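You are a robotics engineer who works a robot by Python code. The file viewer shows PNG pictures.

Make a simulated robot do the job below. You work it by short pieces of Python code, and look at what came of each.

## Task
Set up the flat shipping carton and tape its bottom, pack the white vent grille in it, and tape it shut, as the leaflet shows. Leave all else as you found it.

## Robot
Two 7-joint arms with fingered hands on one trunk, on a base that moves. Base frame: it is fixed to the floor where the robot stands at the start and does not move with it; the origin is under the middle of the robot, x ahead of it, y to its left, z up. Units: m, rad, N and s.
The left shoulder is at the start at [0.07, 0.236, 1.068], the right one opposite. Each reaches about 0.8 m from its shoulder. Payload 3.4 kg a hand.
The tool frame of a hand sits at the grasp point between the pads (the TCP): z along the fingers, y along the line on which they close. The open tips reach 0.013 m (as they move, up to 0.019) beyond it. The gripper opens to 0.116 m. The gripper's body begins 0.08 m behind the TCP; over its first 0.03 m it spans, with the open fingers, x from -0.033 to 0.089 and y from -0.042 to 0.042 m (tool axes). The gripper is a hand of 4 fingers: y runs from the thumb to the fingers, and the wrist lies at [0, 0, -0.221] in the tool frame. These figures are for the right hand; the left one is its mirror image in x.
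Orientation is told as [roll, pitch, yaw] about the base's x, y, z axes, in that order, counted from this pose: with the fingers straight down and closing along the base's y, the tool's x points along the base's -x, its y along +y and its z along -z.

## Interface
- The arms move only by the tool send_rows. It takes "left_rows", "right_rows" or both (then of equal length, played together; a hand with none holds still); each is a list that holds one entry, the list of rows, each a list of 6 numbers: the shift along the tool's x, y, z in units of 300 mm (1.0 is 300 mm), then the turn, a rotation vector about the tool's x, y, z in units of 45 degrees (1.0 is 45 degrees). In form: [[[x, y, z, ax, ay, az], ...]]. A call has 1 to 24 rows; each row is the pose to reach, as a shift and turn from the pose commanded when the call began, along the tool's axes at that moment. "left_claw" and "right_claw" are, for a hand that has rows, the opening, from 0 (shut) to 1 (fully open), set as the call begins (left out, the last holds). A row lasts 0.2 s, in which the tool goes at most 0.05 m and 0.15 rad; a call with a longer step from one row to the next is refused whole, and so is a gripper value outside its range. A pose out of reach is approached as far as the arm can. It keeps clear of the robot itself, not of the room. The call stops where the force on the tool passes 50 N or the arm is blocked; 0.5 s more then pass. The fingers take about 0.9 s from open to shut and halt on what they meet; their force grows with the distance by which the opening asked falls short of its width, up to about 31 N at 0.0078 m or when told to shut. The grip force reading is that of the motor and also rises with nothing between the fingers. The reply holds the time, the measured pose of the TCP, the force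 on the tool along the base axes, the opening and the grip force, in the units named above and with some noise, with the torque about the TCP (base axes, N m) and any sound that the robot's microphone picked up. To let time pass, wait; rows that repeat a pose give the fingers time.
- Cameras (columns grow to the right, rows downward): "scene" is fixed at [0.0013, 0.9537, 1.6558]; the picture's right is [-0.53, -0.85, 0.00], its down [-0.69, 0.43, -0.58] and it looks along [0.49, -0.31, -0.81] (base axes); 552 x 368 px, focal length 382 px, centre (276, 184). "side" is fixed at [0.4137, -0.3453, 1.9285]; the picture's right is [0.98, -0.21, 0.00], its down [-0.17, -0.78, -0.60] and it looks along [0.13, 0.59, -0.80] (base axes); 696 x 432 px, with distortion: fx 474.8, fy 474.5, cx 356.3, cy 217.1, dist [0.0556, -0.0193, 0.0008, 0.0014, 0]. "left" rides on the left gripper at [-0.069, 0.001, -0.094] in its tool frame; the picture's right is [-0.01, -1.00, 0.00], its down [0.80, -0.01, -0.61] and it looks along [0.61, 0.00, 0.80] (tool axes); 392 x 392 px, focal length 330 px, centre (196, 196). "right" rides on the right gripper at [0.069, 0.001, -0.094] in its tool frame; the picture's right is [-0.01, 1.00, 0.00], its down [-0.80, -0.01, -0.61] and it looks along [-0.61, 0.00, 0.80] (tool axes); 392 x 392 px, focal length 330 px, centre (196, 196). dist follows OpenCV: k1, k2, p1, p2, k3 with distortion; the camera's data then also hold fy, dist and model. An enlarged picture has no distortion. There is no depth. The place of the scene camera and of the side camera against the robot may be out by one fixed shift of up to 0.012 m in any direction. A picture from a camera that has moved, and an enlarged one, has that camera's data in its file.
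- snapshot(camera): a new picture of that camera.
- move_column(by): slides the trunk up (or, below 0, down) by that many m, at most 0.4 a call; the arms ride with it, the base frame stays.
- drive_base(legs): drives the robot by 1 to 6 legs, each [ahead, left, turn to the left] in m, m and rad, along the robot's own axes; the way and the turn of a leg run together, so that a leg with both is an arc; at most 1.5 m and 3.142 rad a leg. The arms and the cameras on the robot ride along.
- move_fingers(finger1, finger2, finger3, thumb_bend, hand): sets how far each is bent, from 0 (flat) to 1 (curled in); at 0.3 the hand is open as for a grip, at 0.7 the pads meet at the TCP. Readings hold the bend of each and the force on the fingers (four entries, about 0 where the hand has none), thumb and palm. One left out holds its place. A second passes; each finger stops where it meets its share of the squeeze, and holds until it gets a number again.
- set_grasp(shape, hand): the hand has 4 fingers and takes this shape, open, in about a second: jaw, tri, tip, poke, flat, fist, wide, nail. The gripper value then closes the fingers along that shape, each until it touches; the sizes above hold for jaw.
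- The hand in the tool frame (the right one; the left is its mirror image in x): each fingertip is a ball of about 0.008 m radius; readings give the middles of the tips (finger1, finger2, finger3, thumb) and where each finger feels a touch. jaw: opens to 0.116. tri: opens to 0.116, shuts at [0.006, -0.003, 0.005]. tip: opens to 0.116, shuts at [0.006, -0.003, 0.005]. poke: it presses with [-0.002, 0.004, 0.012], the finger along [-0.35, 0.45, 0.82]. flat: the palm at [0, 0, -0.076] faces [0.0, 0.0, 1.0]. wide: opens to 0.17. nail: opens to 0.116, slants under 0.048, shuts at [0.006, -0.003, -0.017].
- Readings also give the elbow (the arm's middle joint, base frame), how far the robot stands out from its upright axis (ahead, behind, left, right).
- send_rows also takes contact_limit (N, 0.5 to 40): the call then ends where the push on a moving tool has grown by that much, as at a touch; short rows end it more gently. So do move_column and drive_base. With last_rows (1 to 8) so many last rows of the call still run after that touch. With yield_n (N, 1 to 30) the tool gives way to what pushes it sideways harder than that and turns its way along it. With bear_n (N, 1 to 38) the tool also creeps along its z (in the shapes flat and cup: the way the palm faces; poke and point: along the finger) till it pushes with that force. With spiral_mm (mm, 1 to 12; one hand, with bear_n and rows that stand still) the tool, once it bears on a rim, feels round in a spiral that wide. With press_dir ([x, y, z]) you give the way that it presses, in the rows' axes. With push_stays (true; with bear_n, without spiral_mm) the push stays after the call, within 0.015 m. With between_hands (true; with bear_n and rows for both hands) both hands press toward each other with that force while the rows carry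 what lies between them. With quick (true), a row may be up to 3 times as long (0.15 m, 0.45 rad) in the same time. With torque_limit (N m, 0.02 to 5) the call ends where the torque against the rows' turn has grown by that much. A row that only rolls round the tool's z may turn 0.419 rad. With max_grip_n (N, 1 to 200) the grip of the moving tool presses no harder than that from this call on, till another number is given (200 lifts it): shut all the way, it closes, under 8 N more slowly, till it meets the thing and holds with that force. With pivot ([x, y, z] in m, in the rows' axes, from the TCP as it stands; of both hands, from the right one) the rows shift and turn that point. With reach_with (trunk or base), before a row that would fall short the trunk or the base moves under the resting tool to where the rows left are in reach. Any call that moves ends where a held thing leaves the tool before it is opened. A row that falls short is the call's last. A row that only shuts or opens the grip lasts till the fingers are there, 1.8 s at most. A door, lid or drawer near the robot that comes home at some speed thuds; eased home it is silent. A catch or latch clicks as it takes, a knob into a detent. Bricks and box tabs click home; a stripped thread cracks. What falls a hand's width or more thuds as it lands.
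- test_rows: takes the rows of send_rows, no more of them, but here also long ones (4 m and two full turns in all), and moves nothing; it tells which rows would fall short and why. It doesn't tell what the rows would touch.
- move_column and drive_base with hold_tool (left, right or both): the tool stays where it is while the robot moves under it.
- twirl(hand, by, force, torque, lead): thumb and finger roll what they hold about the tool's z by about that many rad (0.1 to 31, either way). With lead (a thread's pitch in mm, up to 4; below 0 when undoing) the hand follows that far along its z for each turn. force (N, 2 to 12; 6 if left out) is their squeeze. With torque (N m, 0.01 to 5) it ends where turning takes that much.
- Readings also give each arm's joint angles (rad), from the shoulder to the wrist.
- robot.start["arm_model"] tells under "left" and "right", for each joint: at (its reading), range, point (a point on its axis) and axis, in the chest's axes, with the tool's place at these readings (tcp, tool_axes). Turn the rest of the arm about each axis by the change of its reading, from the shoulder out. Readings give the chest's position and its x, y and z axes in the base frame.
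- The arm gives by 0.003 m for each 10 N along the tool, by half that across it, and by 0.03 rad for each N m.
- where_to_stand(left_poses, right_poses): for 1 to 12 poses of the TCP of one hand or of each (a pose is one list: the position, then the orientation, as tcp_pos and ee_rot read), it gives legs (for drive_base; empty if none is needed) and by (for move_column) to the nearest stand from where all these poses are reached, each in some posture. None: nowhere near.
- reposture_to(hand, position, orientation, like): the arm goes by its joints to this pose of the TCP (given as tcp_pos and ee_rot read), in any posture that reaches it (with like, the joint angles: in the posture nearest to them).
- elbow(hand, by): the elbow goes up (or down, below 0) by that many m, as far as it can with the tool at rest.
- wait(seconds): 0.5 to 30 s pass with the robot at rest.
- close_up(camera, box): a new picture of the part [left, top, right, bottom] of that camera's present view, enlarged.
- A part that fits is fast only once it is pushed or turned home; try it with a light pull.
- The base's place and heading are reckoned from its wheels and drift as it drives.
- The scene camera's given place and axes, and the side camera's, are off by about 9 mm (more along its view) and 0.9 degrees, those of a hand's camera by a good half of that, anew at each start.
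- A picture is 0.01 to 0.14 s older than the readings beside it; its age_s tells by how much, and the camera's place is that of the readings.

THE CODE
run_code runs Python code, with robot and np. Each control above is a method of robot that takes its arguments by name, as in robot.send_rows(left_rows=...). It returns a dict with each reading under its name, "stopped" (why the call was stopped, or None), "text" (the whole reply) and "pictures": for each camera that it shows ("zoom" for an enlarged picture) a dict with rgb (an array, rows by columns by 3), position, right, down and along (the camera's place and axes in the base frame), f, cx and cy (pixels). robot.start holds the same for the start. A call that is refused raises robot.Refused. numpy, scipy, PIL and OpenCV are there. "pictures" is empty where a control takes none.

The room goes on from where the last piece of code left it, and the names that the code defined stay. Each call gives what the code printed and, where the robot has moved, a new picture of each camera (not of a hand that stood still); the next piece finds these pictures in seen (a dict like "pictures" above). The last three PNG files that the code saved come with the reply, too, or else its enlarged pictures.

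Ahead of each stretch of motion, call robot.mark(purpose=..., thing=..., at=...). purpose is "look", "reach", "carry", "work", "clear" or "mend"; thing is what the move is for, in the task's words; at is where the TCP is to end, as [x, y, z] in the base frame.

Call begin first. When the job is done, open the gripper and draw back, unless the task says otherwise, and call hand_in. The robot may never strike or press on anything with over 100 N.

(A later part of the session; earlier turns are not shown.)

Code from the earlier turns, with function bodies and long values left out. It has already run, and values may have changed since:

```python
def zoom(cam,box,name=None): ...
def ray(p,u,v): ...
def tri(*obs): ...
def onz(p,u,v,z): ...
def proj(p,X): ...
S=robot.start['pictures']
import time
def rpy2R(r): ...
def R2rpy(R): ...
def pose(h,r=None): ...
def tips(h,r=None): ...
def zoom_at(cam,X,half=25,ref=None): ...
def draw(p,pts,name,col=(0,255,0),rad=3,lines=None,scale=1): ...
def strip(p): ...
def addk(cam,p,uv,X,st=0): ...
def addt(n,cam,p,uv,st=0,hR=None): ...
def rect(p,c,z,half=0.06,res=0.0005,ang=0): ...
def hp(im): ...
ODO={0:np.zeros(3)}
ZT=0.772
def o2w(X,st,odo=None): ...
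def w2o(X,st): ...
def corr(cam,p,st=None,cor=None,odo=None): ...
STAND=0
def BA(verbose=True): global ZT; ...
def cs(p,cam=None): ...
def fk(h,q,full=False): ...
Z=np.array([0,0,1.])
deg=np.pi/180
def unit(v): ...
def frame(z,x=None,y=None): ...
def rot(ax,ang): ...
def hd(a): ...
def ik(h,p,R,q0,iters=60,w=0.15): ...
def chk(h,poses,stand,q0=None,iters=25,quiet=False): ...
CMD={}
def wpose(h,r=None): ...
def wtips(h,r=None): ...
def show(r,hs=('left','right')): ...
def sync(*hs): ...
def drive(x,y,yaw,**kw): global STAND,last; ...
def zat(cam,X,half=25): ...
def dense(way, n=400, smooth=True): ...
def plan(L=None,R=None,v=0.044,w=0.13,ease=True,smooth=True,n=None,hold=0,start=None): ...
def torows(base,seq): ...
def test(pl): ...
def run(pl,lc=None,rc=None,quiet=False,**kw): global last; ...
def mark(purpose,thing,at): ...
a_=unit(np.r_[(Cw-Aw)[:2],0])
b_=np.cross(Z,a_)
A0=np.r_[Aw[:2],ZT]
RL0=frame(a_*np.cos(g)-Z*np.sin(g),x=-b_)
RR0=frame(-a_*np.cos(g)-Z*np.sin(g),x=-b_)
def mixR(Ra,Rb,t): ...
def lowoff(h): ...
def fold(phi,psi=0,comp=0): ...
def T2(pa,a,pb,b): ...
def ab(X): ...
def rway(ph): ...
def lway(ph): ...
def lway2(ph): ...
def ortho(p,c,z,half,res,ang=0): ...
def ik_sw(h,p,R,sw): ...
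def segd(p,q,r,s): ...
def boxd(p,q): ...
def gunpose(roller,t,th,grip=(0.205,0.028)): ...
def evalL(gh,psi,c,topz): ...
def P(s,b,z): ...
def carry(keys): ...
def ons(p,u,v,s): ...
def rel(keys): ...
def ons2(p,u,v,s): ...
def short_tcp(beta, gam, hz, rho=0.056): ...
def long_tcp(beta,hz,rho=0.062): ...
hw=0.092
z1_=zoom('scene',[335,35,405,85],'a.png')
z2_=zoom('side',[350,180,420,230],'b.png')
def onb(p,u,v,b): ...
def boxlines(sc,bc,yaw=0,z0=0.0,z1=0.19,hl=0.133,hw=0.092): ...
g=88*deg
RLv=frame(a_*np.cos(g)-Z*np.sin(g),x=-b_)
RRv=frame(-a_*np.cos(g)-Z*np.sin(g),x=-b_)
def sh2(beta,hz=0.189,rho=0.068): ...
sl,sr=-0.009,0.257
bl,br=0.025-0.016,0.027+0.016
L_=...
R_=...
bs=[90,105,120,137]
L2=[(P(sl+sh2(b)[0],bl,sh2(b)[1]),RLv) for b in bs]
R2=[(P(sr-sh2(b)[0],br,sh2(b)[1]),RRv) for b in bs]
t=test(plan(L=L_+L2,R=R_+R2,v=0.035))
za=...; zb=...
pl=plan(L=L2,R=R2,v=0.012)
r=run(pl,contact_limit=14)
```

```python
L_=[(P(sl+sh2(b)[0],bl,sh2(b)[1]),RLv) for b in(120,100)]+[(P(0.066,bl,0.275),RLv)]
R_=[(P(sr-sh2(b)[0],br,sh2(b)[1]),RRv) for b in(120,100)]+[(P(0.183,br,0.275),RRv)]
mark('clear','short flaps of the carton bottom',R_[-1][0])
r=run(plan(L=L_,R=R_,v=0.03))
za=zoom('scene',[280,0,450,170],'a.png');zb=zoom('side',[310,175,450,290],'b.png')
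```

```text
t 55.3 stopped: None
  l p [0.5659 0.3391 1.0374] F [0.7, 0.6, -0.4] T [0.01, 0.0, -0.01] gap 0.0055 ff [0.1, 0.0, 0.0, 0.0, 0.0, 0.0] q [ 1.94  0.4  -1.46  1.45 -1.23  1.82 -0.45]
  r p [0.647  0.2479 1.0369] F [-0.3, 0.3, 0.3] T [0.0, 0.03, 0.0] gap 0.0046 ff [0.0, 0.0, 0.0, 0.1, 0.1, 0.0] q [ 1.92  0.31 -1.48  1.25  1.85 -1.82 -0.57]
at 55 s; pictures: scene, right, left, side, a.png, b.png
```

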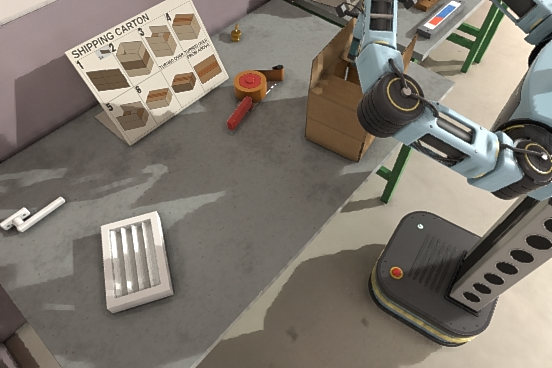

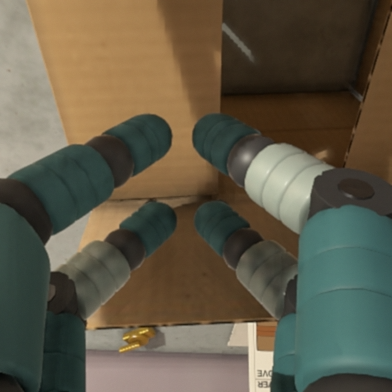

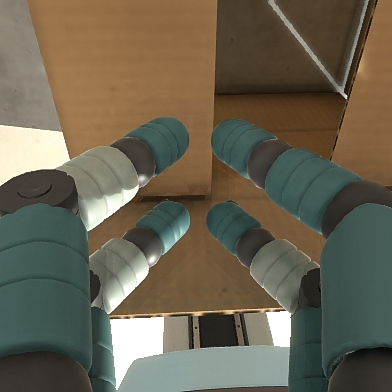

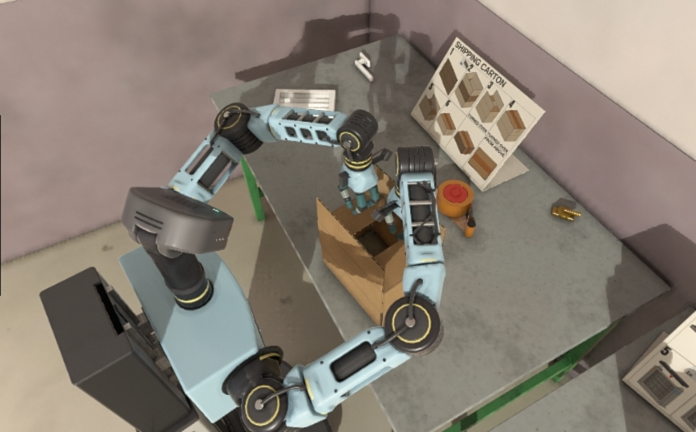

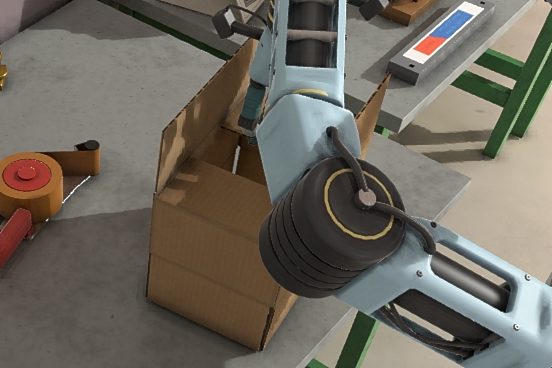

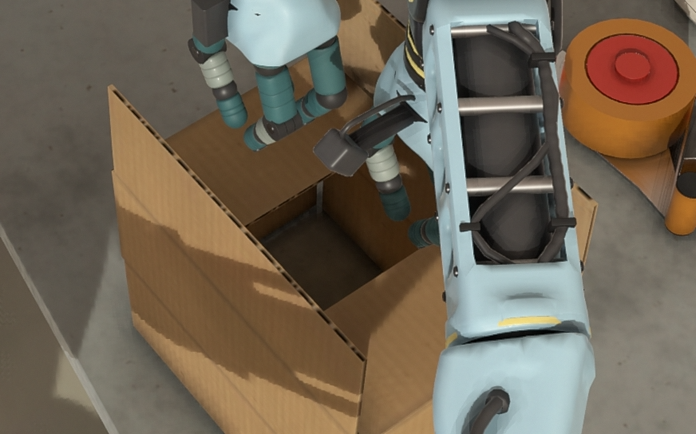

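```python
pl_=corr('left',seen['left']);pr_=corr('right',seen['right'])
def plane(p,uv1,uv2):
    o,d1=ray(p,*uv1);_,d2=ray(p,*uv2);n=unit(np.cross(d1,d2));return n,o
def hit(p,uv,pln):
    o,d=ray(p,*uv);n,q=pln;return o+d*((q-o)@n)/(d@n)
pn=plane(pr_,(386,0),(345,165));print('left flap edge',ab(hit(pl_,(217,10),pn)),ab(hit(pl_,(211,196),pn)))
pn=plane(pl_,(368,0),(333,150));print('right flap edge',ab(hit(pr_,(222,10),pn)),ab(hit(pr_,(218,198),pn)))
zoom('left',[110,140,270,260],'a.png');zoom('right',[110,140,270,260],'b.png')
print('near long flap top',ab(onz(cs(zb),110,87,ZT+0.28)),ab(onz(cs(zb),365,360,ZT+0.28)),'far',ab(onz(cs(za),163,128,ZT+0.28)),ab(onz(cs(zb),597,204,ZT+0.28)))
```

```text
left flap edge [0.081  0.0477 0.1858] [ 0.0837 -0.0758  0.1758]
right flap edge [0.1625 0.0048 0.1772] [0.1587 0.1323 0.1688]
near long flap top [-0.0053 -0.0653  0.28  ] [ 0.2468 -0.0579  0.28  ] far [0.0007 0.117  0.28  ] [0.2432 0.1214 0.28  ]
at 55 s; pictures: a.png, b.png
```

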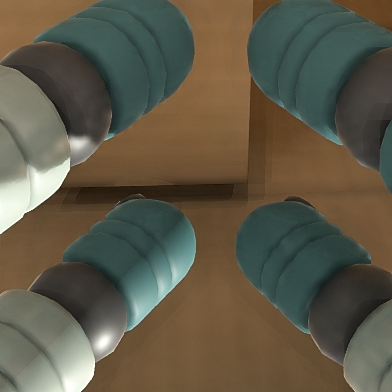

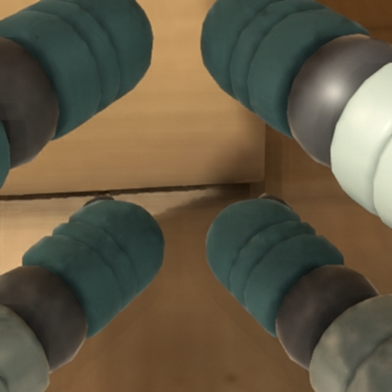

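```python
za2=zoom('scene',[320,35,380,75],'a.png');zb2=zoom('side',[335,195,415,255],'b.png')
pn=plane(cs(za),(198,158),(262,184));print('left tip edge',ab(hit(cs(zb),(245,226),pn)),ab(hit(cs(zb),(333,173),pn)))
pn=plane(cs(za),(157,193),(262,239));print('left hinge edge',ab(hit(cs(zb),(172,137),pn)),ab(hit(cs(zb),(220,110),pn)))
```

```text
left tip edge [ 0.0807 -0.023   0.191 ] [0.0801 0.0501 0.1909]
left hinge edge [-0.0081 -0.0204  0.1919] [-0.0081  0.0196  0.1919]
at 55 s; pictures: a.png, b.png
```

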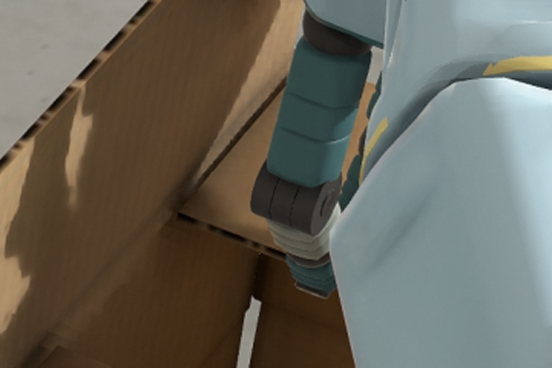

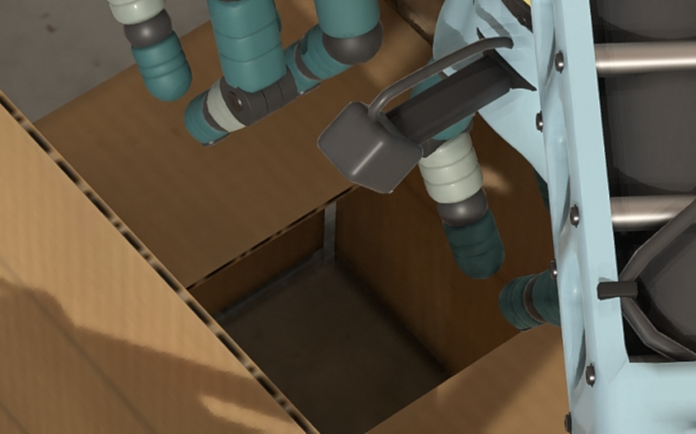

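```python
bc=0.028;sc=0.123
L_=[(P(0.07,0.03,0.315),mixR(RLv,RL0,0.1)),(P(0.10,0.11,0.33),mixR(RLv,RL0,0.6)),(P(0.135,0.153,0.305),RL0),(P(sc+0.024,bc+0.124,0.264),RL0)]
R_=[(P(0.178,0.022,0.315),mixR(RRv,RR0,0.1)),(P(0.148,-0.055,0.33),mixR(RRv,RR0,0.6)),(P(0.112,-0.098,0.305),RR0),(P(sc-0.024,bc-0.124,0.264),RR0)]
pl=plan(L=L_,R=R_,v=0.036)
t=test(pl)
if t['text'].startswith('every'):
    mark('reach','long flaps of the carton bottom',R_[-1][0])
    r=run(pl)
    bs=[15,30,45,60,75,89]
    L_=[(P(sc+0.024,bc+hw-long_tcp(b,0.192)[0],long_tcp(b,0.192)[1]),RL0) for b in bs]
    R_=[(P(sc-0.024,bc-hw+long_tcp(b,0.192)[0],long_tcp(b,0.192)[1]),RR0) for b in bs]
    mark('work','long flaps of the carton bottom',R_[-1][0])
    r=run(plan(L=L_,R=R_,v=0.013),contact_limit=14)
    print([l for l in r['text'].split('\n') if 'touch' in l])
    for h in('left','right'): print(ab(wtips(h)))
    za=zoom('scene',[280,0,450,170],'a.png');zb=zoom('side',[280,150,490,330],'b.png')
```

```text
rows 10 | every row is in reach
left fingertips at the last pose, as now bent (base frame): [[0.746, 0.336, 1.014], [0.711, 0.32, 1.014], [0.717, 0.308, 1.032], [0.751, 0.323, 1.032]]
right fingertips at the last pose, as now bent (base frame): [[0.465, 0.272, 1.031], [0.5, 0.287, 1.031], [0.506, 0.275, 1.014], [0.472, 0.26, 1.014]]
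t 57.8 stopped: None
  l p [0.7301 0.323  1.0293] F [0.2, 0.1, -0.5] T [0.0, -0.02, -0.01] gap 0.0054 ff [0.0, 0.0, 0.1, 0.0, 0.0, 0.0] q [ 1.59  0.24 -1.18  0.8  -1.07  1.37 -1.01]
  r p [0.4853 0.2702 1.0275] F [0.9, 0.3, 0.5] T [0.0, 0.03, 0.01] gap 0.0045 ff [0.0, 0.1, 0.0, 0.0, 0.1, 0.0] q [ 1.56  0.85 -1.24  2.17  1.97 -0.95 -0.28]
t 62.4 stopped: None
  l p [0.6623 0.2927 0.9797] F [2.5, 0.4, 5.5] T [0.0, 0.09, 0.03] gap 0.0053 ff [0.1, 4.9, 0.1, 0.1, 0.0, 0.0] q [ 1.44  0.55 -1.23  1.43 -1.11  1.13 -0.79]
  r p [0.5533 0.2992 0.9774] F [-1.4, 0.4, 4.3] T [0.02, -0.05, 0.02] gap 0.0046 ff [0.0, 0.0, 4.9, 0.1, 0.1, 0.0] q [ 1.44  0.76 -1.29  1.9   1.96 -0.96 -0.54]
['left_touch: [-, [0.0233, 0.017, 0.0081], -, -]', 'right_touch: [-, -, [-0.0237, -0.0177, 0.0085], -]']
[[0.1439 0.0962 0.2056]
 [0.1453 0.0587 0.2069]
 [0.1585 0.0583 0.2241]
 [0.1582 0.0951 0.2246]]
[[ 0.087  -0.0391  0.2214]
 [ 0.0877 -0.0003  0.2214]
 [ 0.1015 -0.001   0.2045]
 [ 0.1011 -0.0378  0.2043]]
at 62 s; pictures: scene, right, left, side, a.png, b.png
```

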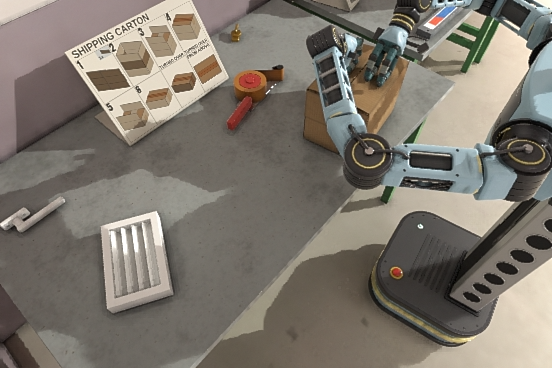

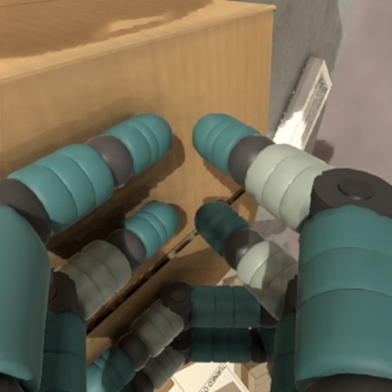

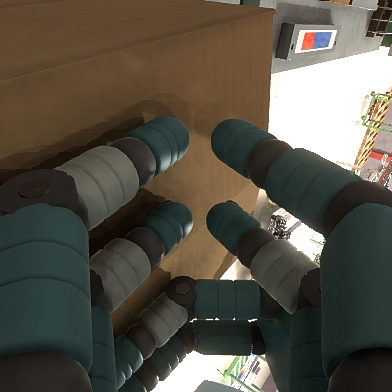

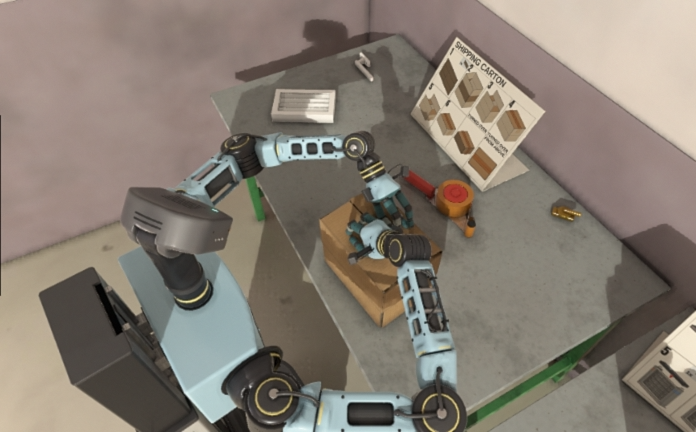

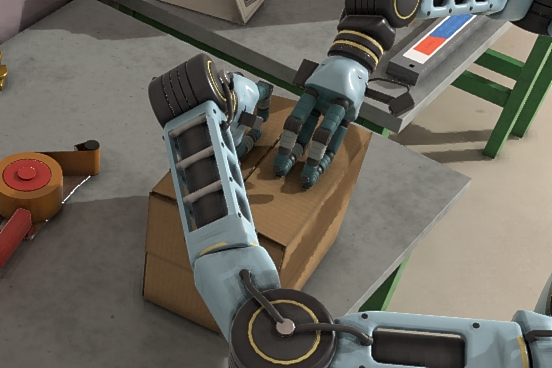

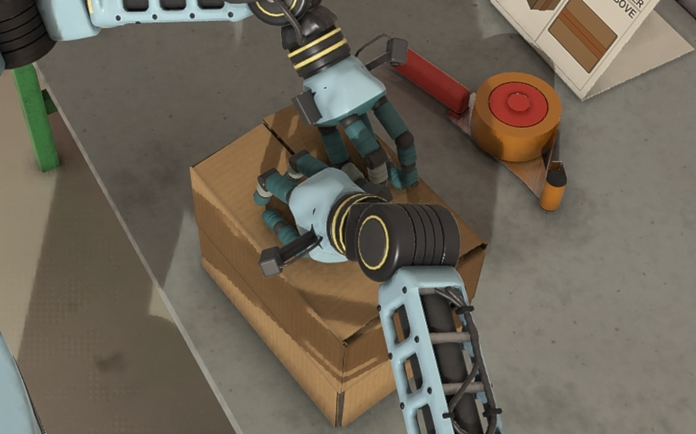

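```python
lp=wpose('left');rp=wpose('right')
mark('work','long flaps of the carton bottom',rp[0]-0.005*Z)
r=run(plan(L=[(lp[0]-0.007*Z,lp[1])],R=[(rp[0]-0.005*Z,rp[1])],v=0.003,ease=False,hold=3))
for h in('left','right'): print(ab(wtips(h)))
r=robot.wait(seconds=3);last=r;show(r)
```

```text
t 63.5 stopped: None
  l p [0.6615 0.2917 0.975 ] F [1.1, -0.8, 5.0] T [0.02, 0.08, 0.03] gap 0.0056 ff [0.1, 4.6, 0.0, 0.0, 0.1, 0.1] q [ 1.42  0.55 -1.24  1.44 -1.11  1.12 -0.79]
  r p [0.5541 0.301  0.9735] F [-2.1, -0.3, 4.0] T [0.0, -0.02, 0.03] gap 0.0046 ff [0.1, 0.0, 4.6, 0.0, 0.4, 0.0] q [ 1.43  0.75 -1.29  1.9   1.96 -0.96 -0.55]
[[0.1445 0.0949 0.2008]
 [0.1444 0.0578 0.2015]
 [0.1593 0.0572 0.2196]
 [0.1587 0.094  0.2199]]
[[ 0.0856 -0.0377  0.2174]
 [ 0.0864  0.0011  0.2176]
 [ 0.1006  0.0007  0.1992]
 [ 0.0998 -0.0363  0.2003]]
t 66.5 stopped: None
  l p [0.6612 0.292  0.9749] F [0.8, 0.0, 3.1] T [0.02, 0.02, 0.01] gap 0.0055 ff [0.1, 2.9, 0.1, 0.1, 0.0, 0.0] q [ 1.42  0.55 -1.24  1.44 -1.11  1.12 -0.79]
  r p [0.5539 0.3001 0.9734] F [-1.1, -0.5, 5.0] T [-0.04, -0.05, -0.07] gap 0.0056 ff [0.0, 0.1, 4.1, 0.0, 0.8, 0.1] q [ 1.43  0.75 -1.29  1.9   1.96 -0.95 -0.55]
at 67 s; pictures: scene, right, left, side
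```

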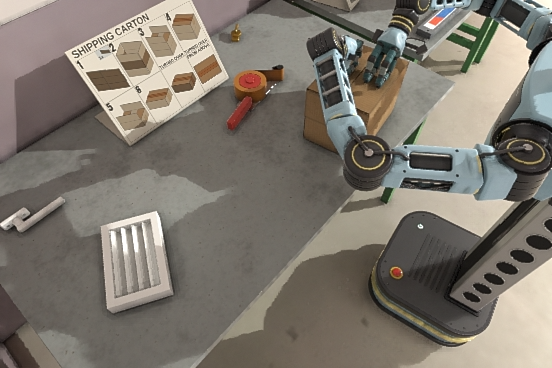

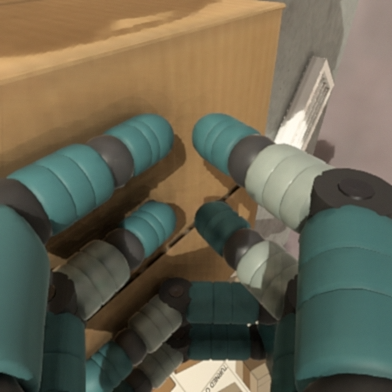

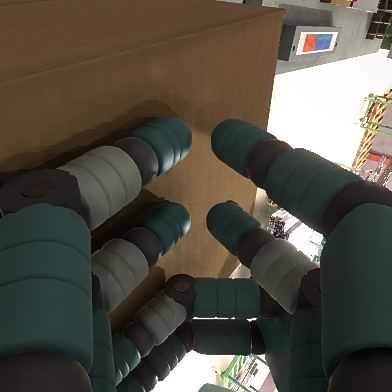

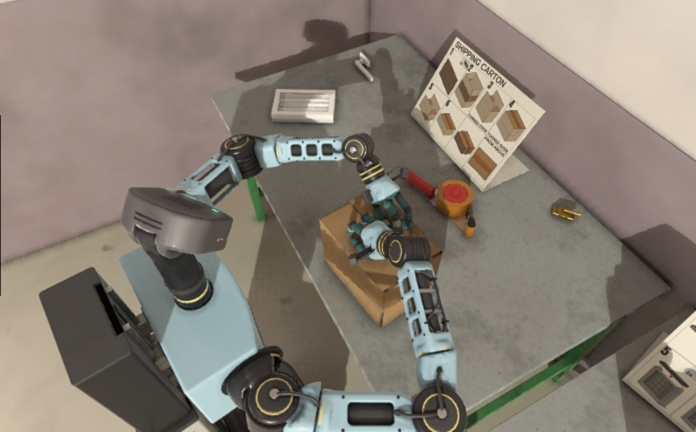

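```python
za=zoom('scene',[380,60,552,290],'a.png');zb=zoom('side',[100,220,330,432],'b.png')
cpos=np.array(last['chest position']);Rb=rot(Z,last['robot x, y, heading'][2])
def bx(x0,x1,y0,y1,z0,z1):
    c=[(x0,y0),(x1,y0),(x1,y1),(x0,y1),(x0,y0)]
    f=lambda x,y,z:o2w(cpos+Rb@np.array([x,y,z]),STAND)
    return [[f(x,y,z0) for x,y in c],[f(x,y,z1) for x,y in c]]+[[f(x,y,z0),f(x,y,z1)] for x,y in c[:4]]
Ls=bx(-0.12,0.13,-0.16,0.16,-0.30,0.10)
draw(cs(S['scene']) | {'rgb':seen['scene']['rgb']},None,'a.png',lines=Ls,scale=2);draw(cs(S['side'])|{'rgb':seen['side']['rgb']},None,'b.png',lines=Ls,scale=1.6)
```

```text
at 67 s; pictures: a.png, b.png
```

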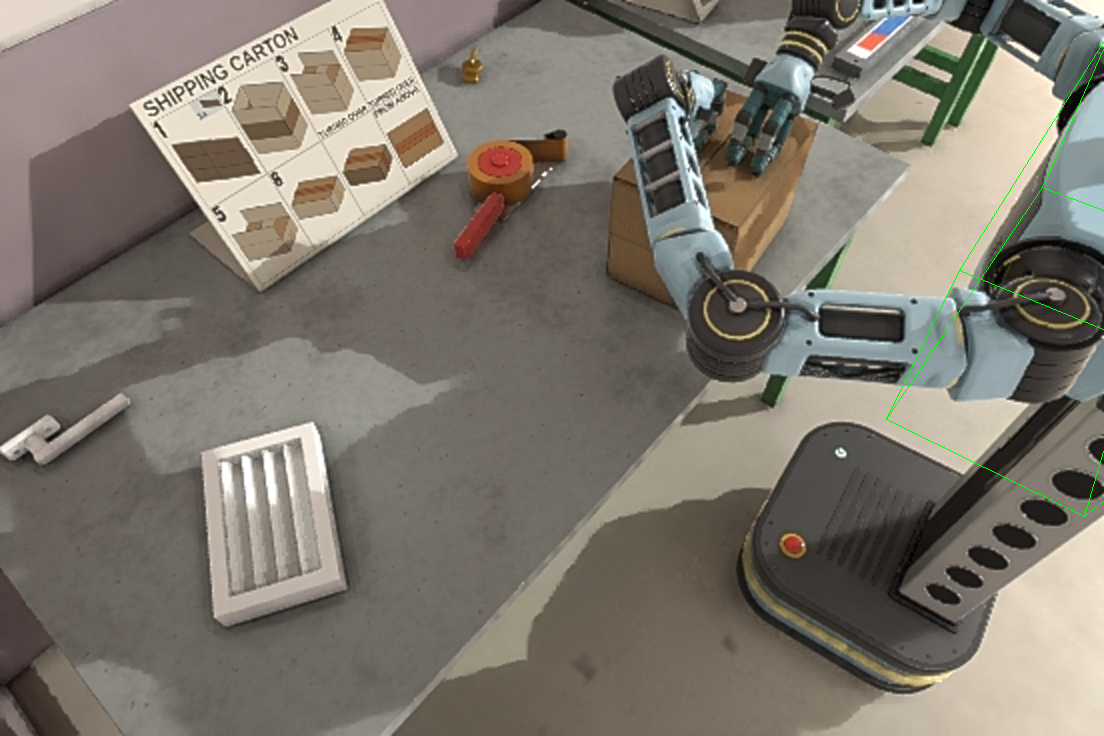

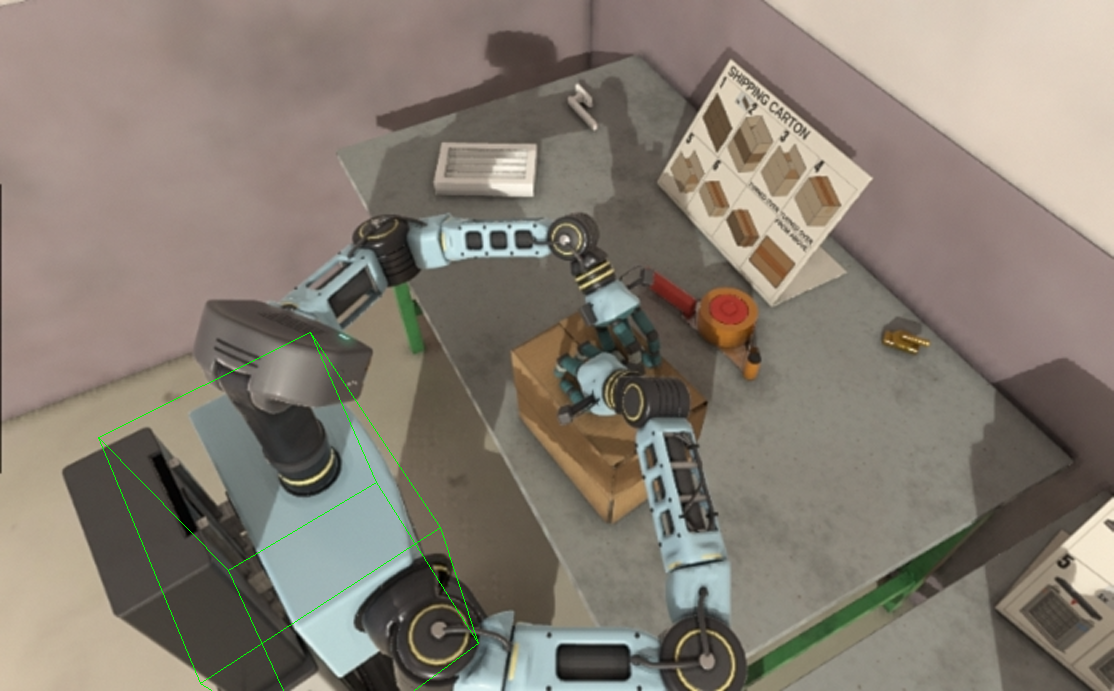

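```python
X_=np.array([1.,0,0]);Y_=np.array([0,1.,0])
def gunR(t,th):
    e1=np.cos(th*deg)*t+np.sin(th*deg)*Z;e2=-np.sin(th*deg)*t+np.cos(th*deg)*Z
    return np.c_[e2,e1,np.cross(e2,e1)]     # gun frame: x=e2,y=e1,z=e3
def grip_in_gun(beta,g1=0.205,g2=0.028,g3=0.0):
    b=beta*deg;z=np.array([0,-np.sin(b),-np.cos(b)]);x=np.array([0,-np.cos(b),np.sin(b)])
    return np.array([g2,g1,g3])-0.005*z,frame(z,x=x)
def tool_from_gun(o,Rg,GT): return o+Rg@GT[0],Rg@GT[1]
def holdpose(top,t,s,back,yaw,gam,h=0.008):
    # lower tips' middle at top + s*t - back*fwd, pointing yaw (deg) from the seam's normal, y level, camera up
    f=np.cross(t,Z);d=rot(Z,yaw*deg)@f;z=d*np.cos(gam*deg)-Z*np.sin(gam*deg);R=frame(z,x=Z)
    return top+s*t-back*f+h*Z-R@np.array([-0.019,0,0.005]),R
def test_local(Lp,Rp,dz=0):
    x,y,th=last['robot x, y, heading'];Rb=rot(Z,th);o=np.array([x,y,-dz])
    a={}
    if Lp: a['left_rows']=[torows(CMD['left'],[(o+Rb@p,Rb@R) for p,R in Lp])]
    if Rp: a['right_rows']=[torows(CMD['right'],[(o+Rb@p,Rb@R) for p,R in Rp])]
    try: return robot.test_rows(**a)['text'].split('\nleft fing')[0].split('\nright fing')[0]
    except Exception as e: return 'refused '+str(e)
def seq(xc,yc,psi,beta,yaw,gam,topz=0.956):
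    t=hd(psi);top=np.array([xc,yc,topz]);GT=grip_in_gun(beta)
    G=lambda s,z,th,f=0:tool_from_gun(top+s*t+z*Z,gunR(t,th),GT)
    Rg0=np.c_[hd(8),hd(98),Z]
    pick=tool_from_gun(np.array([0.62,0.0,0.95]),Rg0,GT)
    Lp=[pick,G(0.2,0.10,45),G(0.05,0.10,80),G(-0.12,0.08,98),G(-0.16,0.02,98),G(-0.146,-0.05,98),G(-0.14,0.012,98),G(-0.06,0.012,90),G(-0.06,0.012,90),G(0.02,0.012,75),G(0.12,0.012,50),G(0.146,-0.01,38),G(0.146,-0.06,35),G(0.16,-0.06,70)]
    H1=holdpose(top,t,0.055,0,yaw,gam);H2=holdpose(top,t,0.02,0.068,0,gam)
    H0=(H1[0]+np.array([-0.05,-0.15,0.1]),H1[1])
    Rp=[H0,H1,H1,H1,H1,H1,H1,H1,H2,H2,H2,H2,H2,H2]
    return Lp,Rp
t0=time.time()
for xc,yc,psi,beta,yaw,gam,dz in [(0.56,0.0,90,20,-45,22,0),(0.56,0.0,90,20,-45,22,0.12),(0.56,0.05,90,20,-45,22,0.12),(0.56,-0.08,90,20,-45,22,0.12),(0.52,0.0,90,20,-45,22,0.12),(0.56,0.0,90,0,-45,22,0.12),(0.56,0.0,90,20,45,22,0.12),(0.56,0.05,100,20,-45,22,0.12)]:
    print((xc,yc,psi,beta,yaw,gam,dz),test_local(*seq(xc,yc,psi,beta,yaw,gam),dz=dz),round(time.time()-t0,1))
```

```text
(0.56, 0.0, 90, 20, -45, 22, 0) left hand would fall short: row 4, 5, 6, 7 (row 4: the arm would meet the robot's body; short by 0.039 m and 0.052 rad; another posture of the arm reaches the last pose; with reach_with the robot looks for a place from which the rows are in reach)
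right hand would fall short: row 2, 3, 4, 5, 6, 7, 8, 9, 10, 11, 12, 13, 14 (row 2: the arm would meet the robot's body; short by 0.058 m and 0.0 rad; another posture of the arm reaches the last pose; with reach_with the robot looks for a place from which the rows are in reach) 5.5
(0.56, 0.0, 90, 20, -45, 22, 0.12) left hand would fall short: row 4, 5, 6, 7, 12 (row 4: the arm would meet the robot's body; short by 0.006 m and 0.0 rad; another posture of the arm reaches the last pose; with reach_with the robot looks for a place from which the rows are in reach)
right hand would fall short: row 2, 3, 4, 5, 6, 7, 8, 9, 10, 11, 12, 13, 14 (row 2: joint 2 at its end (1 is at the shoulder); short by 0.029 m and 0.0 rad; another posture of the arm reaches the last pose; with reach_with the robot looks for a place from which the rows are in reach) 12.4
(0.56, 0.05, 90, 20, -45, 22, 0.12) left hand would fall short: row 6, 7, 13, 14 (row 6: the arm would meet the other arm; short by 0.052 m and 0.0 rad; another posture of the arm reaches the last pose; with reach_with the robot looks for a place from which the rows are in reach)
right hand would fall short: row 2, 3, 4, 5, 6, 7, 8, 9, 10, 11, 12, 13, 14 (row 2: the arm would meet the robot's body; short by 0.115 m and 0.0 rad; another posture of the arm reaches the last pose; with reach_with the robot looks for a place from which the rows are in reach) 16.8
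(0.56, -0.08, 90, 20, -45, 22, 0.12) left hand would fall short: row 4, 5, 6, 7, 8, 9, 10, 14 (row 4: the arm would meet the robot's body; short by 0.082 m and 0.122 rad; another posture of the arm reaches the last pose; with reach_with the robot looks for a place from which the rows are in reach)
right hand would fall short: row 9, 10 (row 9: joint 2, 6 at its end (1 is at the shoulder); short by 0.064 m and 4.939 rad; another posture of the arm reaches the last pose; with reach_with the robot looks for a place from which the rows are in reach) 20.6
(0.52, 0.0, 90, 20, -45, 22, 0.12) left hand would fall short: row 4, 5, 6, 7, 8, 9, 13, 14 (row 4: the arm would meet the robot's body; short by 0.004 m and 0.0 rad; another posture of the arm reaches the last pose; with reach_with the robot looks for a place from which the rows are in reach)
right hand would fall short: row 2, 3, 4, 5, 6, 7, 8, 9, 10, 11, 12, 13, 14 (row 2: the arm would meet the robot's body; short by 0.05 m and 0.0 rad; another posture of the arm reaches the last pose; with reach_with the robot looks for a place from which the rows are in reach) 24.3
(0.56, 0.0, 90, 0, -45, 22, 0.12) left hand would fall short: row 3, 4, 5, 6, 7, 8, 11, 12, 13, 14 (row 3: joint 5 at its end (1 is at the shoulder); short by 0.236 m and 0.576 rad; another posture of the arm reaches the last pose; with reach_with the robot looks for a place from which the rows are in reach)
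right hand would fall short: row 2, 3, 4, 5, 6, 7, 8, 9, 10, 11, 12, 13, 14 (row 2: joint 2 at its end (1 is at the shoulder); short by 0.029 m and 0.0 rad; another posture of the arm reaches the last pose; with reach_with the robot looks for a place from which the rows are in reach) 28.1
(0.56, 0.0, 90, 20, 45, 22, 0.12) left hand would fall short: row 4, 5, 6, 7, 12 (row 4: the arm would meet the robot's body; short by 0.007 m and 0.017 rad; another posture of the arm reaches the last pose; with reach_with the robot looks for a place from which the rows are in reach) 30.7
(0.56, 0.05, 100, 20, -45, 22, 0.12) left hand would fall short: row 5, 6, 7, 13, 14 (row 5: the arm would meet the robot's body; short by 0.059 m and 0.0 rad; another posture of the arm reaches the last pose; with reach_with the robot looks for a place from which the rows are in reach)
right hand would fall short: row 2, 3, 4, 5, 6, 7, 8, 9 (row 2: the arm would meet the robot's body; short by 0.1 m and 0.0 rad; another posture of the arm reaches the last pose; with reach_with the robot looks for a place from which the rows are in reach) 35.5
at 67 s; pictures: scene, side
```

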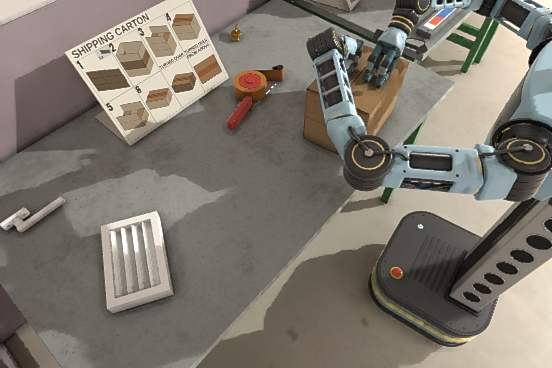

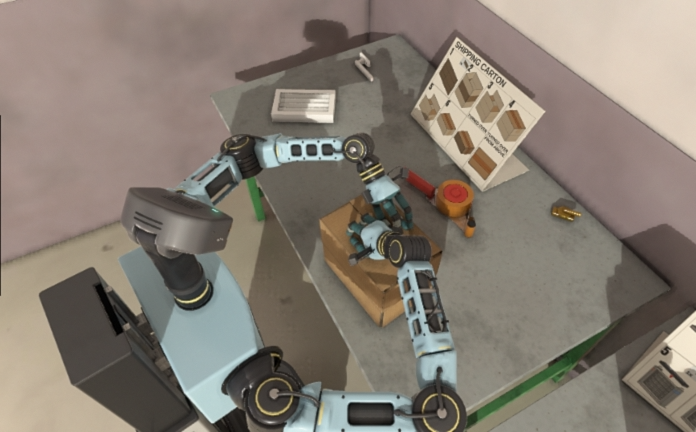

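```python
import re
def short(s): return re.sub(r'; another posture[^)]*|; with reach_with[^)]*| \(1 is at the shoulder\)| hand would fall short','',s).replace('\n',' || ')
t0=time.time()
for xc in(0.56,0.61):
  for yc in(0.06,0.12):
    for dz in(0.0,0.1):
      for beta in(15,28):
        c=(xc,yc,90,beta,45,18,dz)
        print(c,short(test_local(*seq(*c[:6]),dz=dz)))
print(time.time()-t0)
```

```text
(0.56, 0.06, 90, 15, 45, 18, 0.0) every row is in reach
(0.56, 0.06, 90, 28, 45, 18, 0.0) left: row 5 (row 5: the arm would meet the robot's body; short by 0.058 m and 0.0 rad)
(0.56, 0.06, 90, 15, 45, 18, 0.1) left: row 13, 14 (row 13: joint 3, 5 at its end; short by 0.027 m and 0.017 rad)
(0.56, 0.06, 90, 28, 45, 18, 0.1) every row is in reach
(0.56, 0.12, 90, 15, 45, 18, 0.0) every row is in reach
(0.56, 0.12, 90, 28, 45, 18, 0.0) every row is in reach
(0.56, 0.12, 90, 15, 45, 18, 0.1) every row is in reach
(0.56, 0.12, 90, 28, 45, 18, 0.1) every row is in reach
(0.61, 0.06, 90, 15, 45, 18, 0.0) every row is in reach
(0.61, 0.06, 90, 28, 45, 18, 0.0) left: row 4, 5, 6, 7 (row 4: the arm would meet the robot's body; short by 0.017 m and 0.017 rad)
(0.61, 0.06, 90, 15, 45, 18, 0.1) every row is in reach
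(0.61, 0.06, 90, 28, 45, 18, 0.1) every row is in reach
(0.61, 0.12, 90, 15, 45, 18, 0.0) every row is in reach
(0.61, 0.12, 90, 28, 45, 18, 0.0) every row is in reach
(0.61, 0.12, 90, 15, 45, 18, 0.1) left: row 13, 14 (row 13: joint 3, 5 at its end; short by 0.04 m and 0.052 rad)
(0.61, 0.12, 90, 28, 45, 18, 0.1) every row is in reach
15.958558082580566
at 67 s; pictures: scene, side
```

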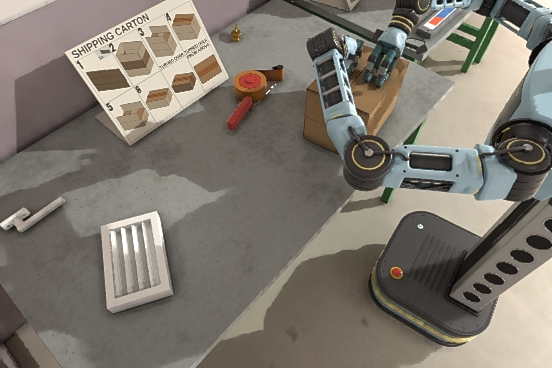

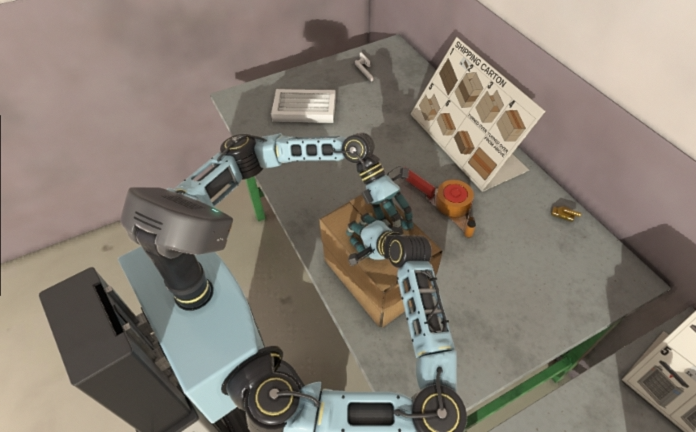

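```python
D=BA(False)
print('leg',onz(cs(S['scene']),385,203,0))
gun0=np.r_[D['roller'][0][:2],ZT+0.028];Rg0=np.c_[hd(31.5),hd(121.5),Z]
BETA=18;GT=grip_in_gun(BETA,g1=0.208)
pg,Rgp=tool_from_gun(gun0,Rg0,GT);print(pg)
base=np.array(last['robot x, y, heading']);bw=o2w(np.r_[base[:2],0],STAND);print(bw)
shift=0.175*b_-0.03*a_
pre=pg-shift;pre[2]=1.035
bs=[75,55,35]
L_=[(P(sc+0.024,bc+hw-long_tcp(b,0.192)[0],long_tcp(b,0.192)[1]),RL0) for b in bs]+[(P(0.10,0.135,0.305),mixR(RL0,Rgp,0.2)),(P(0.03,0.155,0.305),mixR(RL0,Rgp,0.65)),(pre,Rgp)]
Hq=holdpose(P(sc,bc,0.194),-a_,0.07,0,45,22)
park=P(0.40,-0.03,0.27)
R_=[(P(sc-0.024,bc-hw+long_tcp(b,0.192)[0],long_tcp(b,0.192)[1]),RR0) for b in bs]+[(P(0.15,-0.085,0.305),mixR(RR0,Hq[1],0.15)),(P(0.29,-0.06,0.30),mixR(RR0,Hq[1],0.6)),(park,Hq[1])]
pl=plan(L=L_,R=R_,v=0.036)
t=test(pl)
if t['text'].startswith('every'):
    mark('reach','tape gun',pg)
    r=run(pl,lc=None)
    za=zoom('scene',[280,20,450,170],'a.png');zb=zoom('side',[280,170,490,330],'b.png')
```

```text
leg [ 0.5919 -0.0684  0.    ]
[0.8165 0.5647 0.7945]
[0.1627 0.0947 0.    ]
rows 20 | every row is in reach
left fingertips at the last pose, as now bent (base frame): [[0.648, 0.477, 1.025], [0.667, 0.446, 1.036], [0.686, 0.458, 1.036], [0.667, 0.488, 1.025]]
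right fingertips at the last pose, as now bent (base frame): [[0.685, 0.029, 1.046], [0.68, 0.016, 1.011], [0.66, 0.024, 1.011], [0.664, 0.037, 1.045]]
t 72.0 stopped: None
  l p [0.6673 0.4663 1.0348] F [-0.9, 0.9, 0.0] T [0.0, 0.0, 0.0] gap 0.0055 ff [0.0, 0.0, 0.0, 0.0, 0.1, 0.0] q [ 1.87  0.33 -1.53  0.73 -1.21  1.69  0.62]
  r p [0.6681 0.0217 1.0296] F [0.5, 0.0, 0.4] T [0.03, 0.03, 0.01] gap 0.0056 ff [0.0, 0.1, 0.1, 0.1, 0.0, 0.1] q [ 1.27  1.98 -1.19  2.32  2.55 -0.56  0.66]
at 72 s; pictures: scene, right, left, side, a.png, b.png
```

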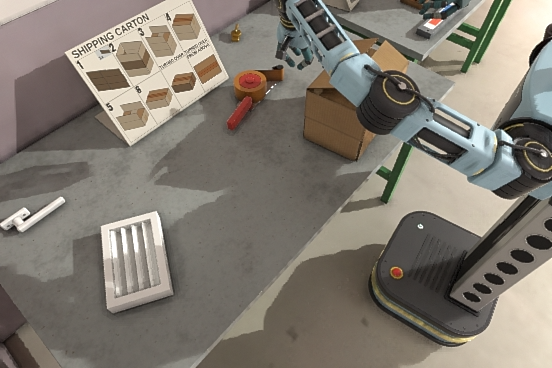

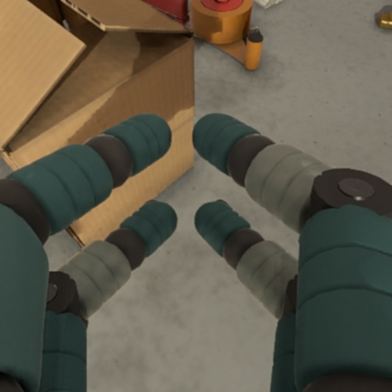

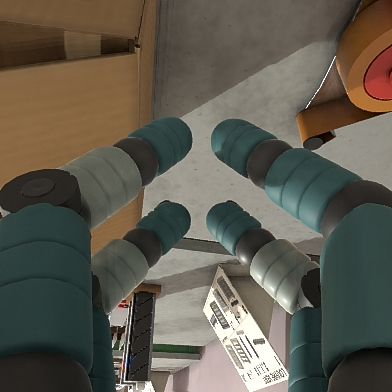

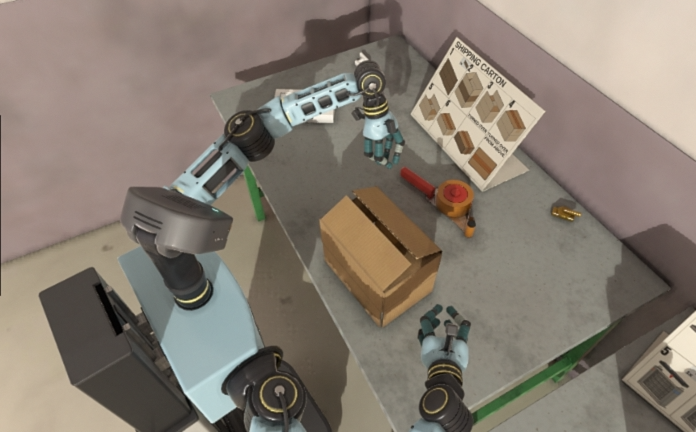

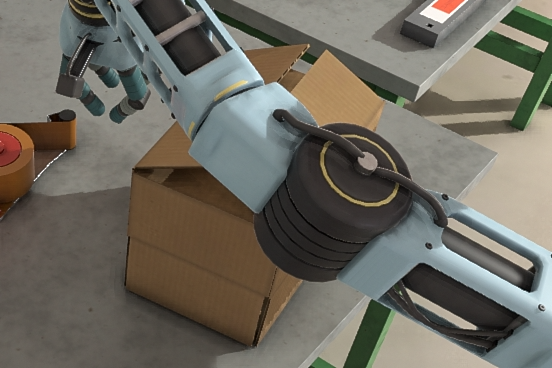

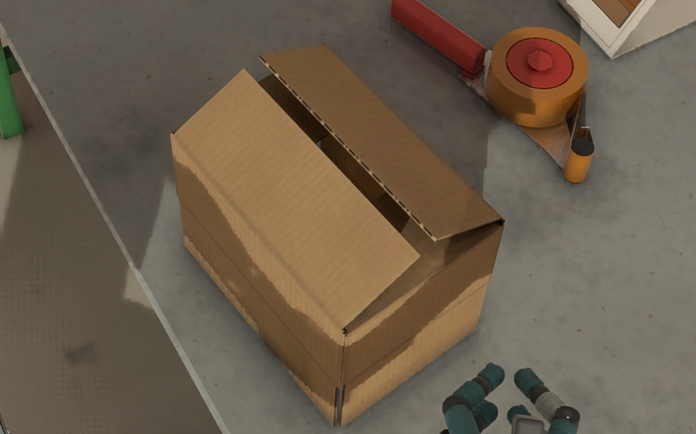

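```python
for n,a,b in [('far flap tip R',(309,45),(434,240)),('near flap tip R',(326,50),(419,257)),('top far left',(132,168),(325,44)),('top near right',(385,101),(345,330))]:
    X,e=T2(za,a,zb,b);print(n,ab(X),e)
print('top nl',ab(onz(cs(zb),172,134,ZT+0.193)),'top fr',ab(onz(cs(zb),504,221,ZT+0.193)))
print('bottom fl',ab(onz(cs(za),126,288,ZT)),'nl',ab(onz(cs(za),255,346,ZT)),'nr',ab(onz(cs(zb),338,426,ZT)))
print(last['right_elbow'],last['left_elbow'])
mark('reach','tape gun',pg)
tgt=bw+shift
r=drive(tgt[0],tgt[1],np.degrees(base[2]+ODO[STAND][2]))
za=zat('side',wtips('left'),40);draw(cs(za),wtips('left'),'a.png');print(proj(cs(za),wtips('left')))
zb=zat('side',wtips('right'),40);draw(cs(zb),wtips('right'),'b.png');print(proj(cs(zb),wtips('right')))
pl_=seen['left'];ks=['hub','roller','plate corner','blade outer'];P_=np.array([D[k][0] for k in ks]);draw(corr('left',pl_),P_,'c.png',scale=2.5);print(proj(corr('left',pl_),P_)*2.5)
```

```text
far flap tip R [0.2431 0.0404 0.2317] 0.0003
near flap tip R [0.2478 0.0206 0.2299] 0.0005
top far left [-0.0114  0.1217  0.1912] 0.0009
top near right [ 0.2509 -0.0601  0.193 ] 0.0015
top nl [-0.0057 -0.0628  0.193 ] top fr [0.248 0.122 0.193]
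bottom fl [-0.0111  0.1178  0.    ] nl [-0.004  -0.0601  0.    ] nr [ 0.2508 -0.0564  0.    ]
[0.3585, -0.3636, 1.1111] [0.3385, 0.4975, 1.1535]
t 74.0 stopped: None
  l p [0.8148 0.5641 1.0339] F [-0.1, 0.1, 0.5] T [0.0, 0.01, -0.02] gap 0.0055 ff [0.0, 0.0, 0.0, 0.0, 0.0, 0.1] q [ 1.87  0.33 -1.53  0.73 -1.21  1.7   0.62]
  r p [0.817  0.1176 1.0294] F [0.8, -0.6, 0.8] T [0.02, 0.02, -0.02] gap 0.0056 ff [0.1, 0.0, 0.0, 0.0, 0.0, 0.0] q [ 1.27  1.98 -1.19  2.31  2.55 -0.56  0.67]
[0.307, 0.1933, 0.422]
[[304.4813 220.3015]
 [362.2965 234.9668]
 [391.9446 214.9577]
 [336.0651 197.4888]]
[[388.2271 180.3937]
 [366.1012 258.7085]
 [313.5609 251.8321]
 [331.2739 176.727 ]]
[[1022.2877  181.1918]
 [ 787.3145  361.901 ]
 [ 960.3562  -95.7702]
 [ 847.398   343.9916]]
at 74 s; pictures: scene, right, left, side, a.png, b.png, c.png
```

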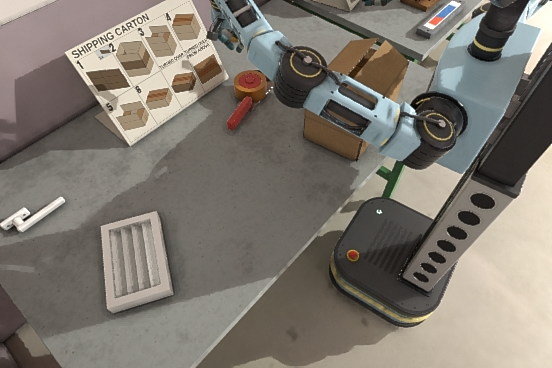

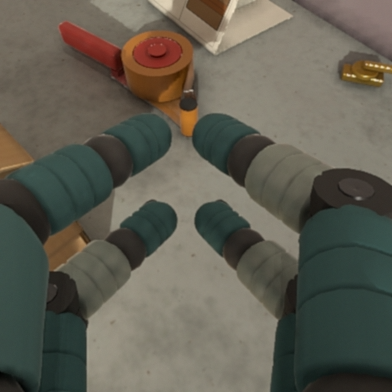

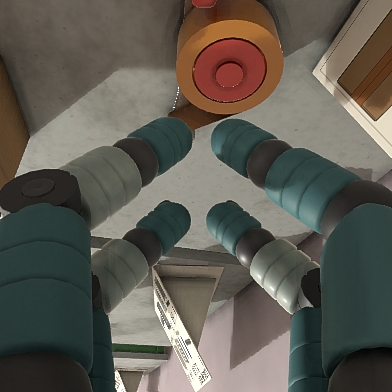

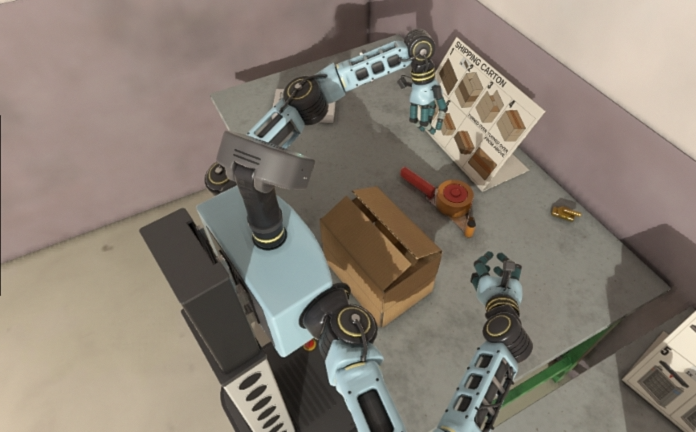

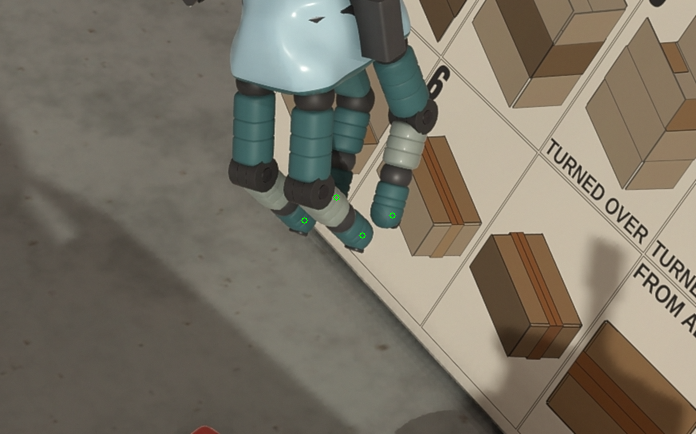

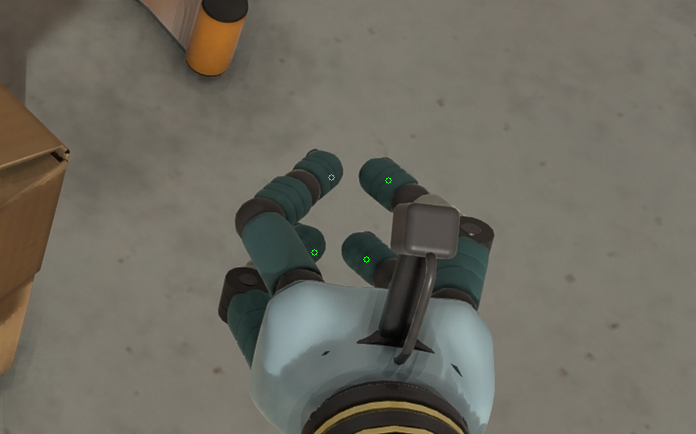

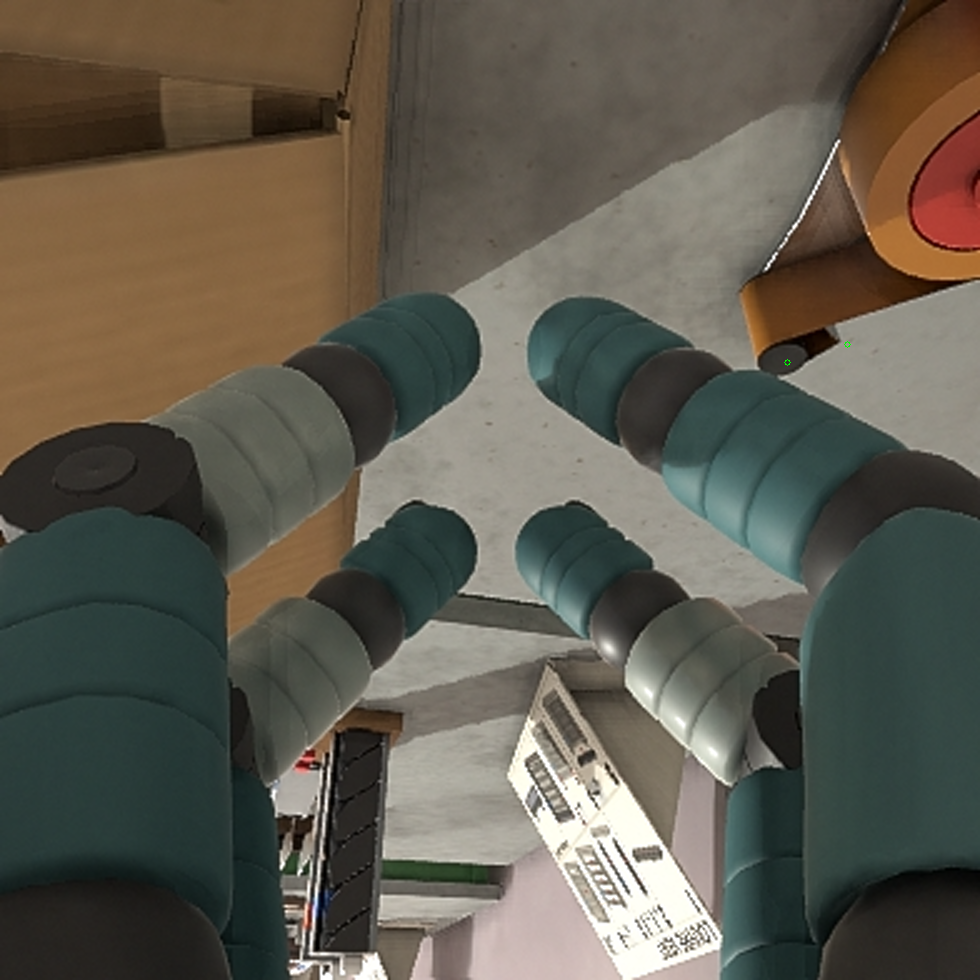

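```python
tl=tips('left');tr=tips('right')
for i,uv in [(0,(299,219)),(1,(358,234)),(2,(387,213))]: addk('side',za,uv,tl[i],STAND)
for i,uv in [(0,(379,177)),(1,(360,251)),(2,(308,244)),(3,(324,168))]: addk('side',zb,uv,tr[i],STAND)
addt('roller','left',pl_,(782/2.5,359/2.5),1);addt('blade outer','left',pl_,(839/2.5,341/2.5),1)
zl=zoom('left',[160,0,300,140],'a.png');zr=zoom('right',[55,0,215,160],'b.png')
```

```text
at 74 s; pictures: a.png, b.png
```

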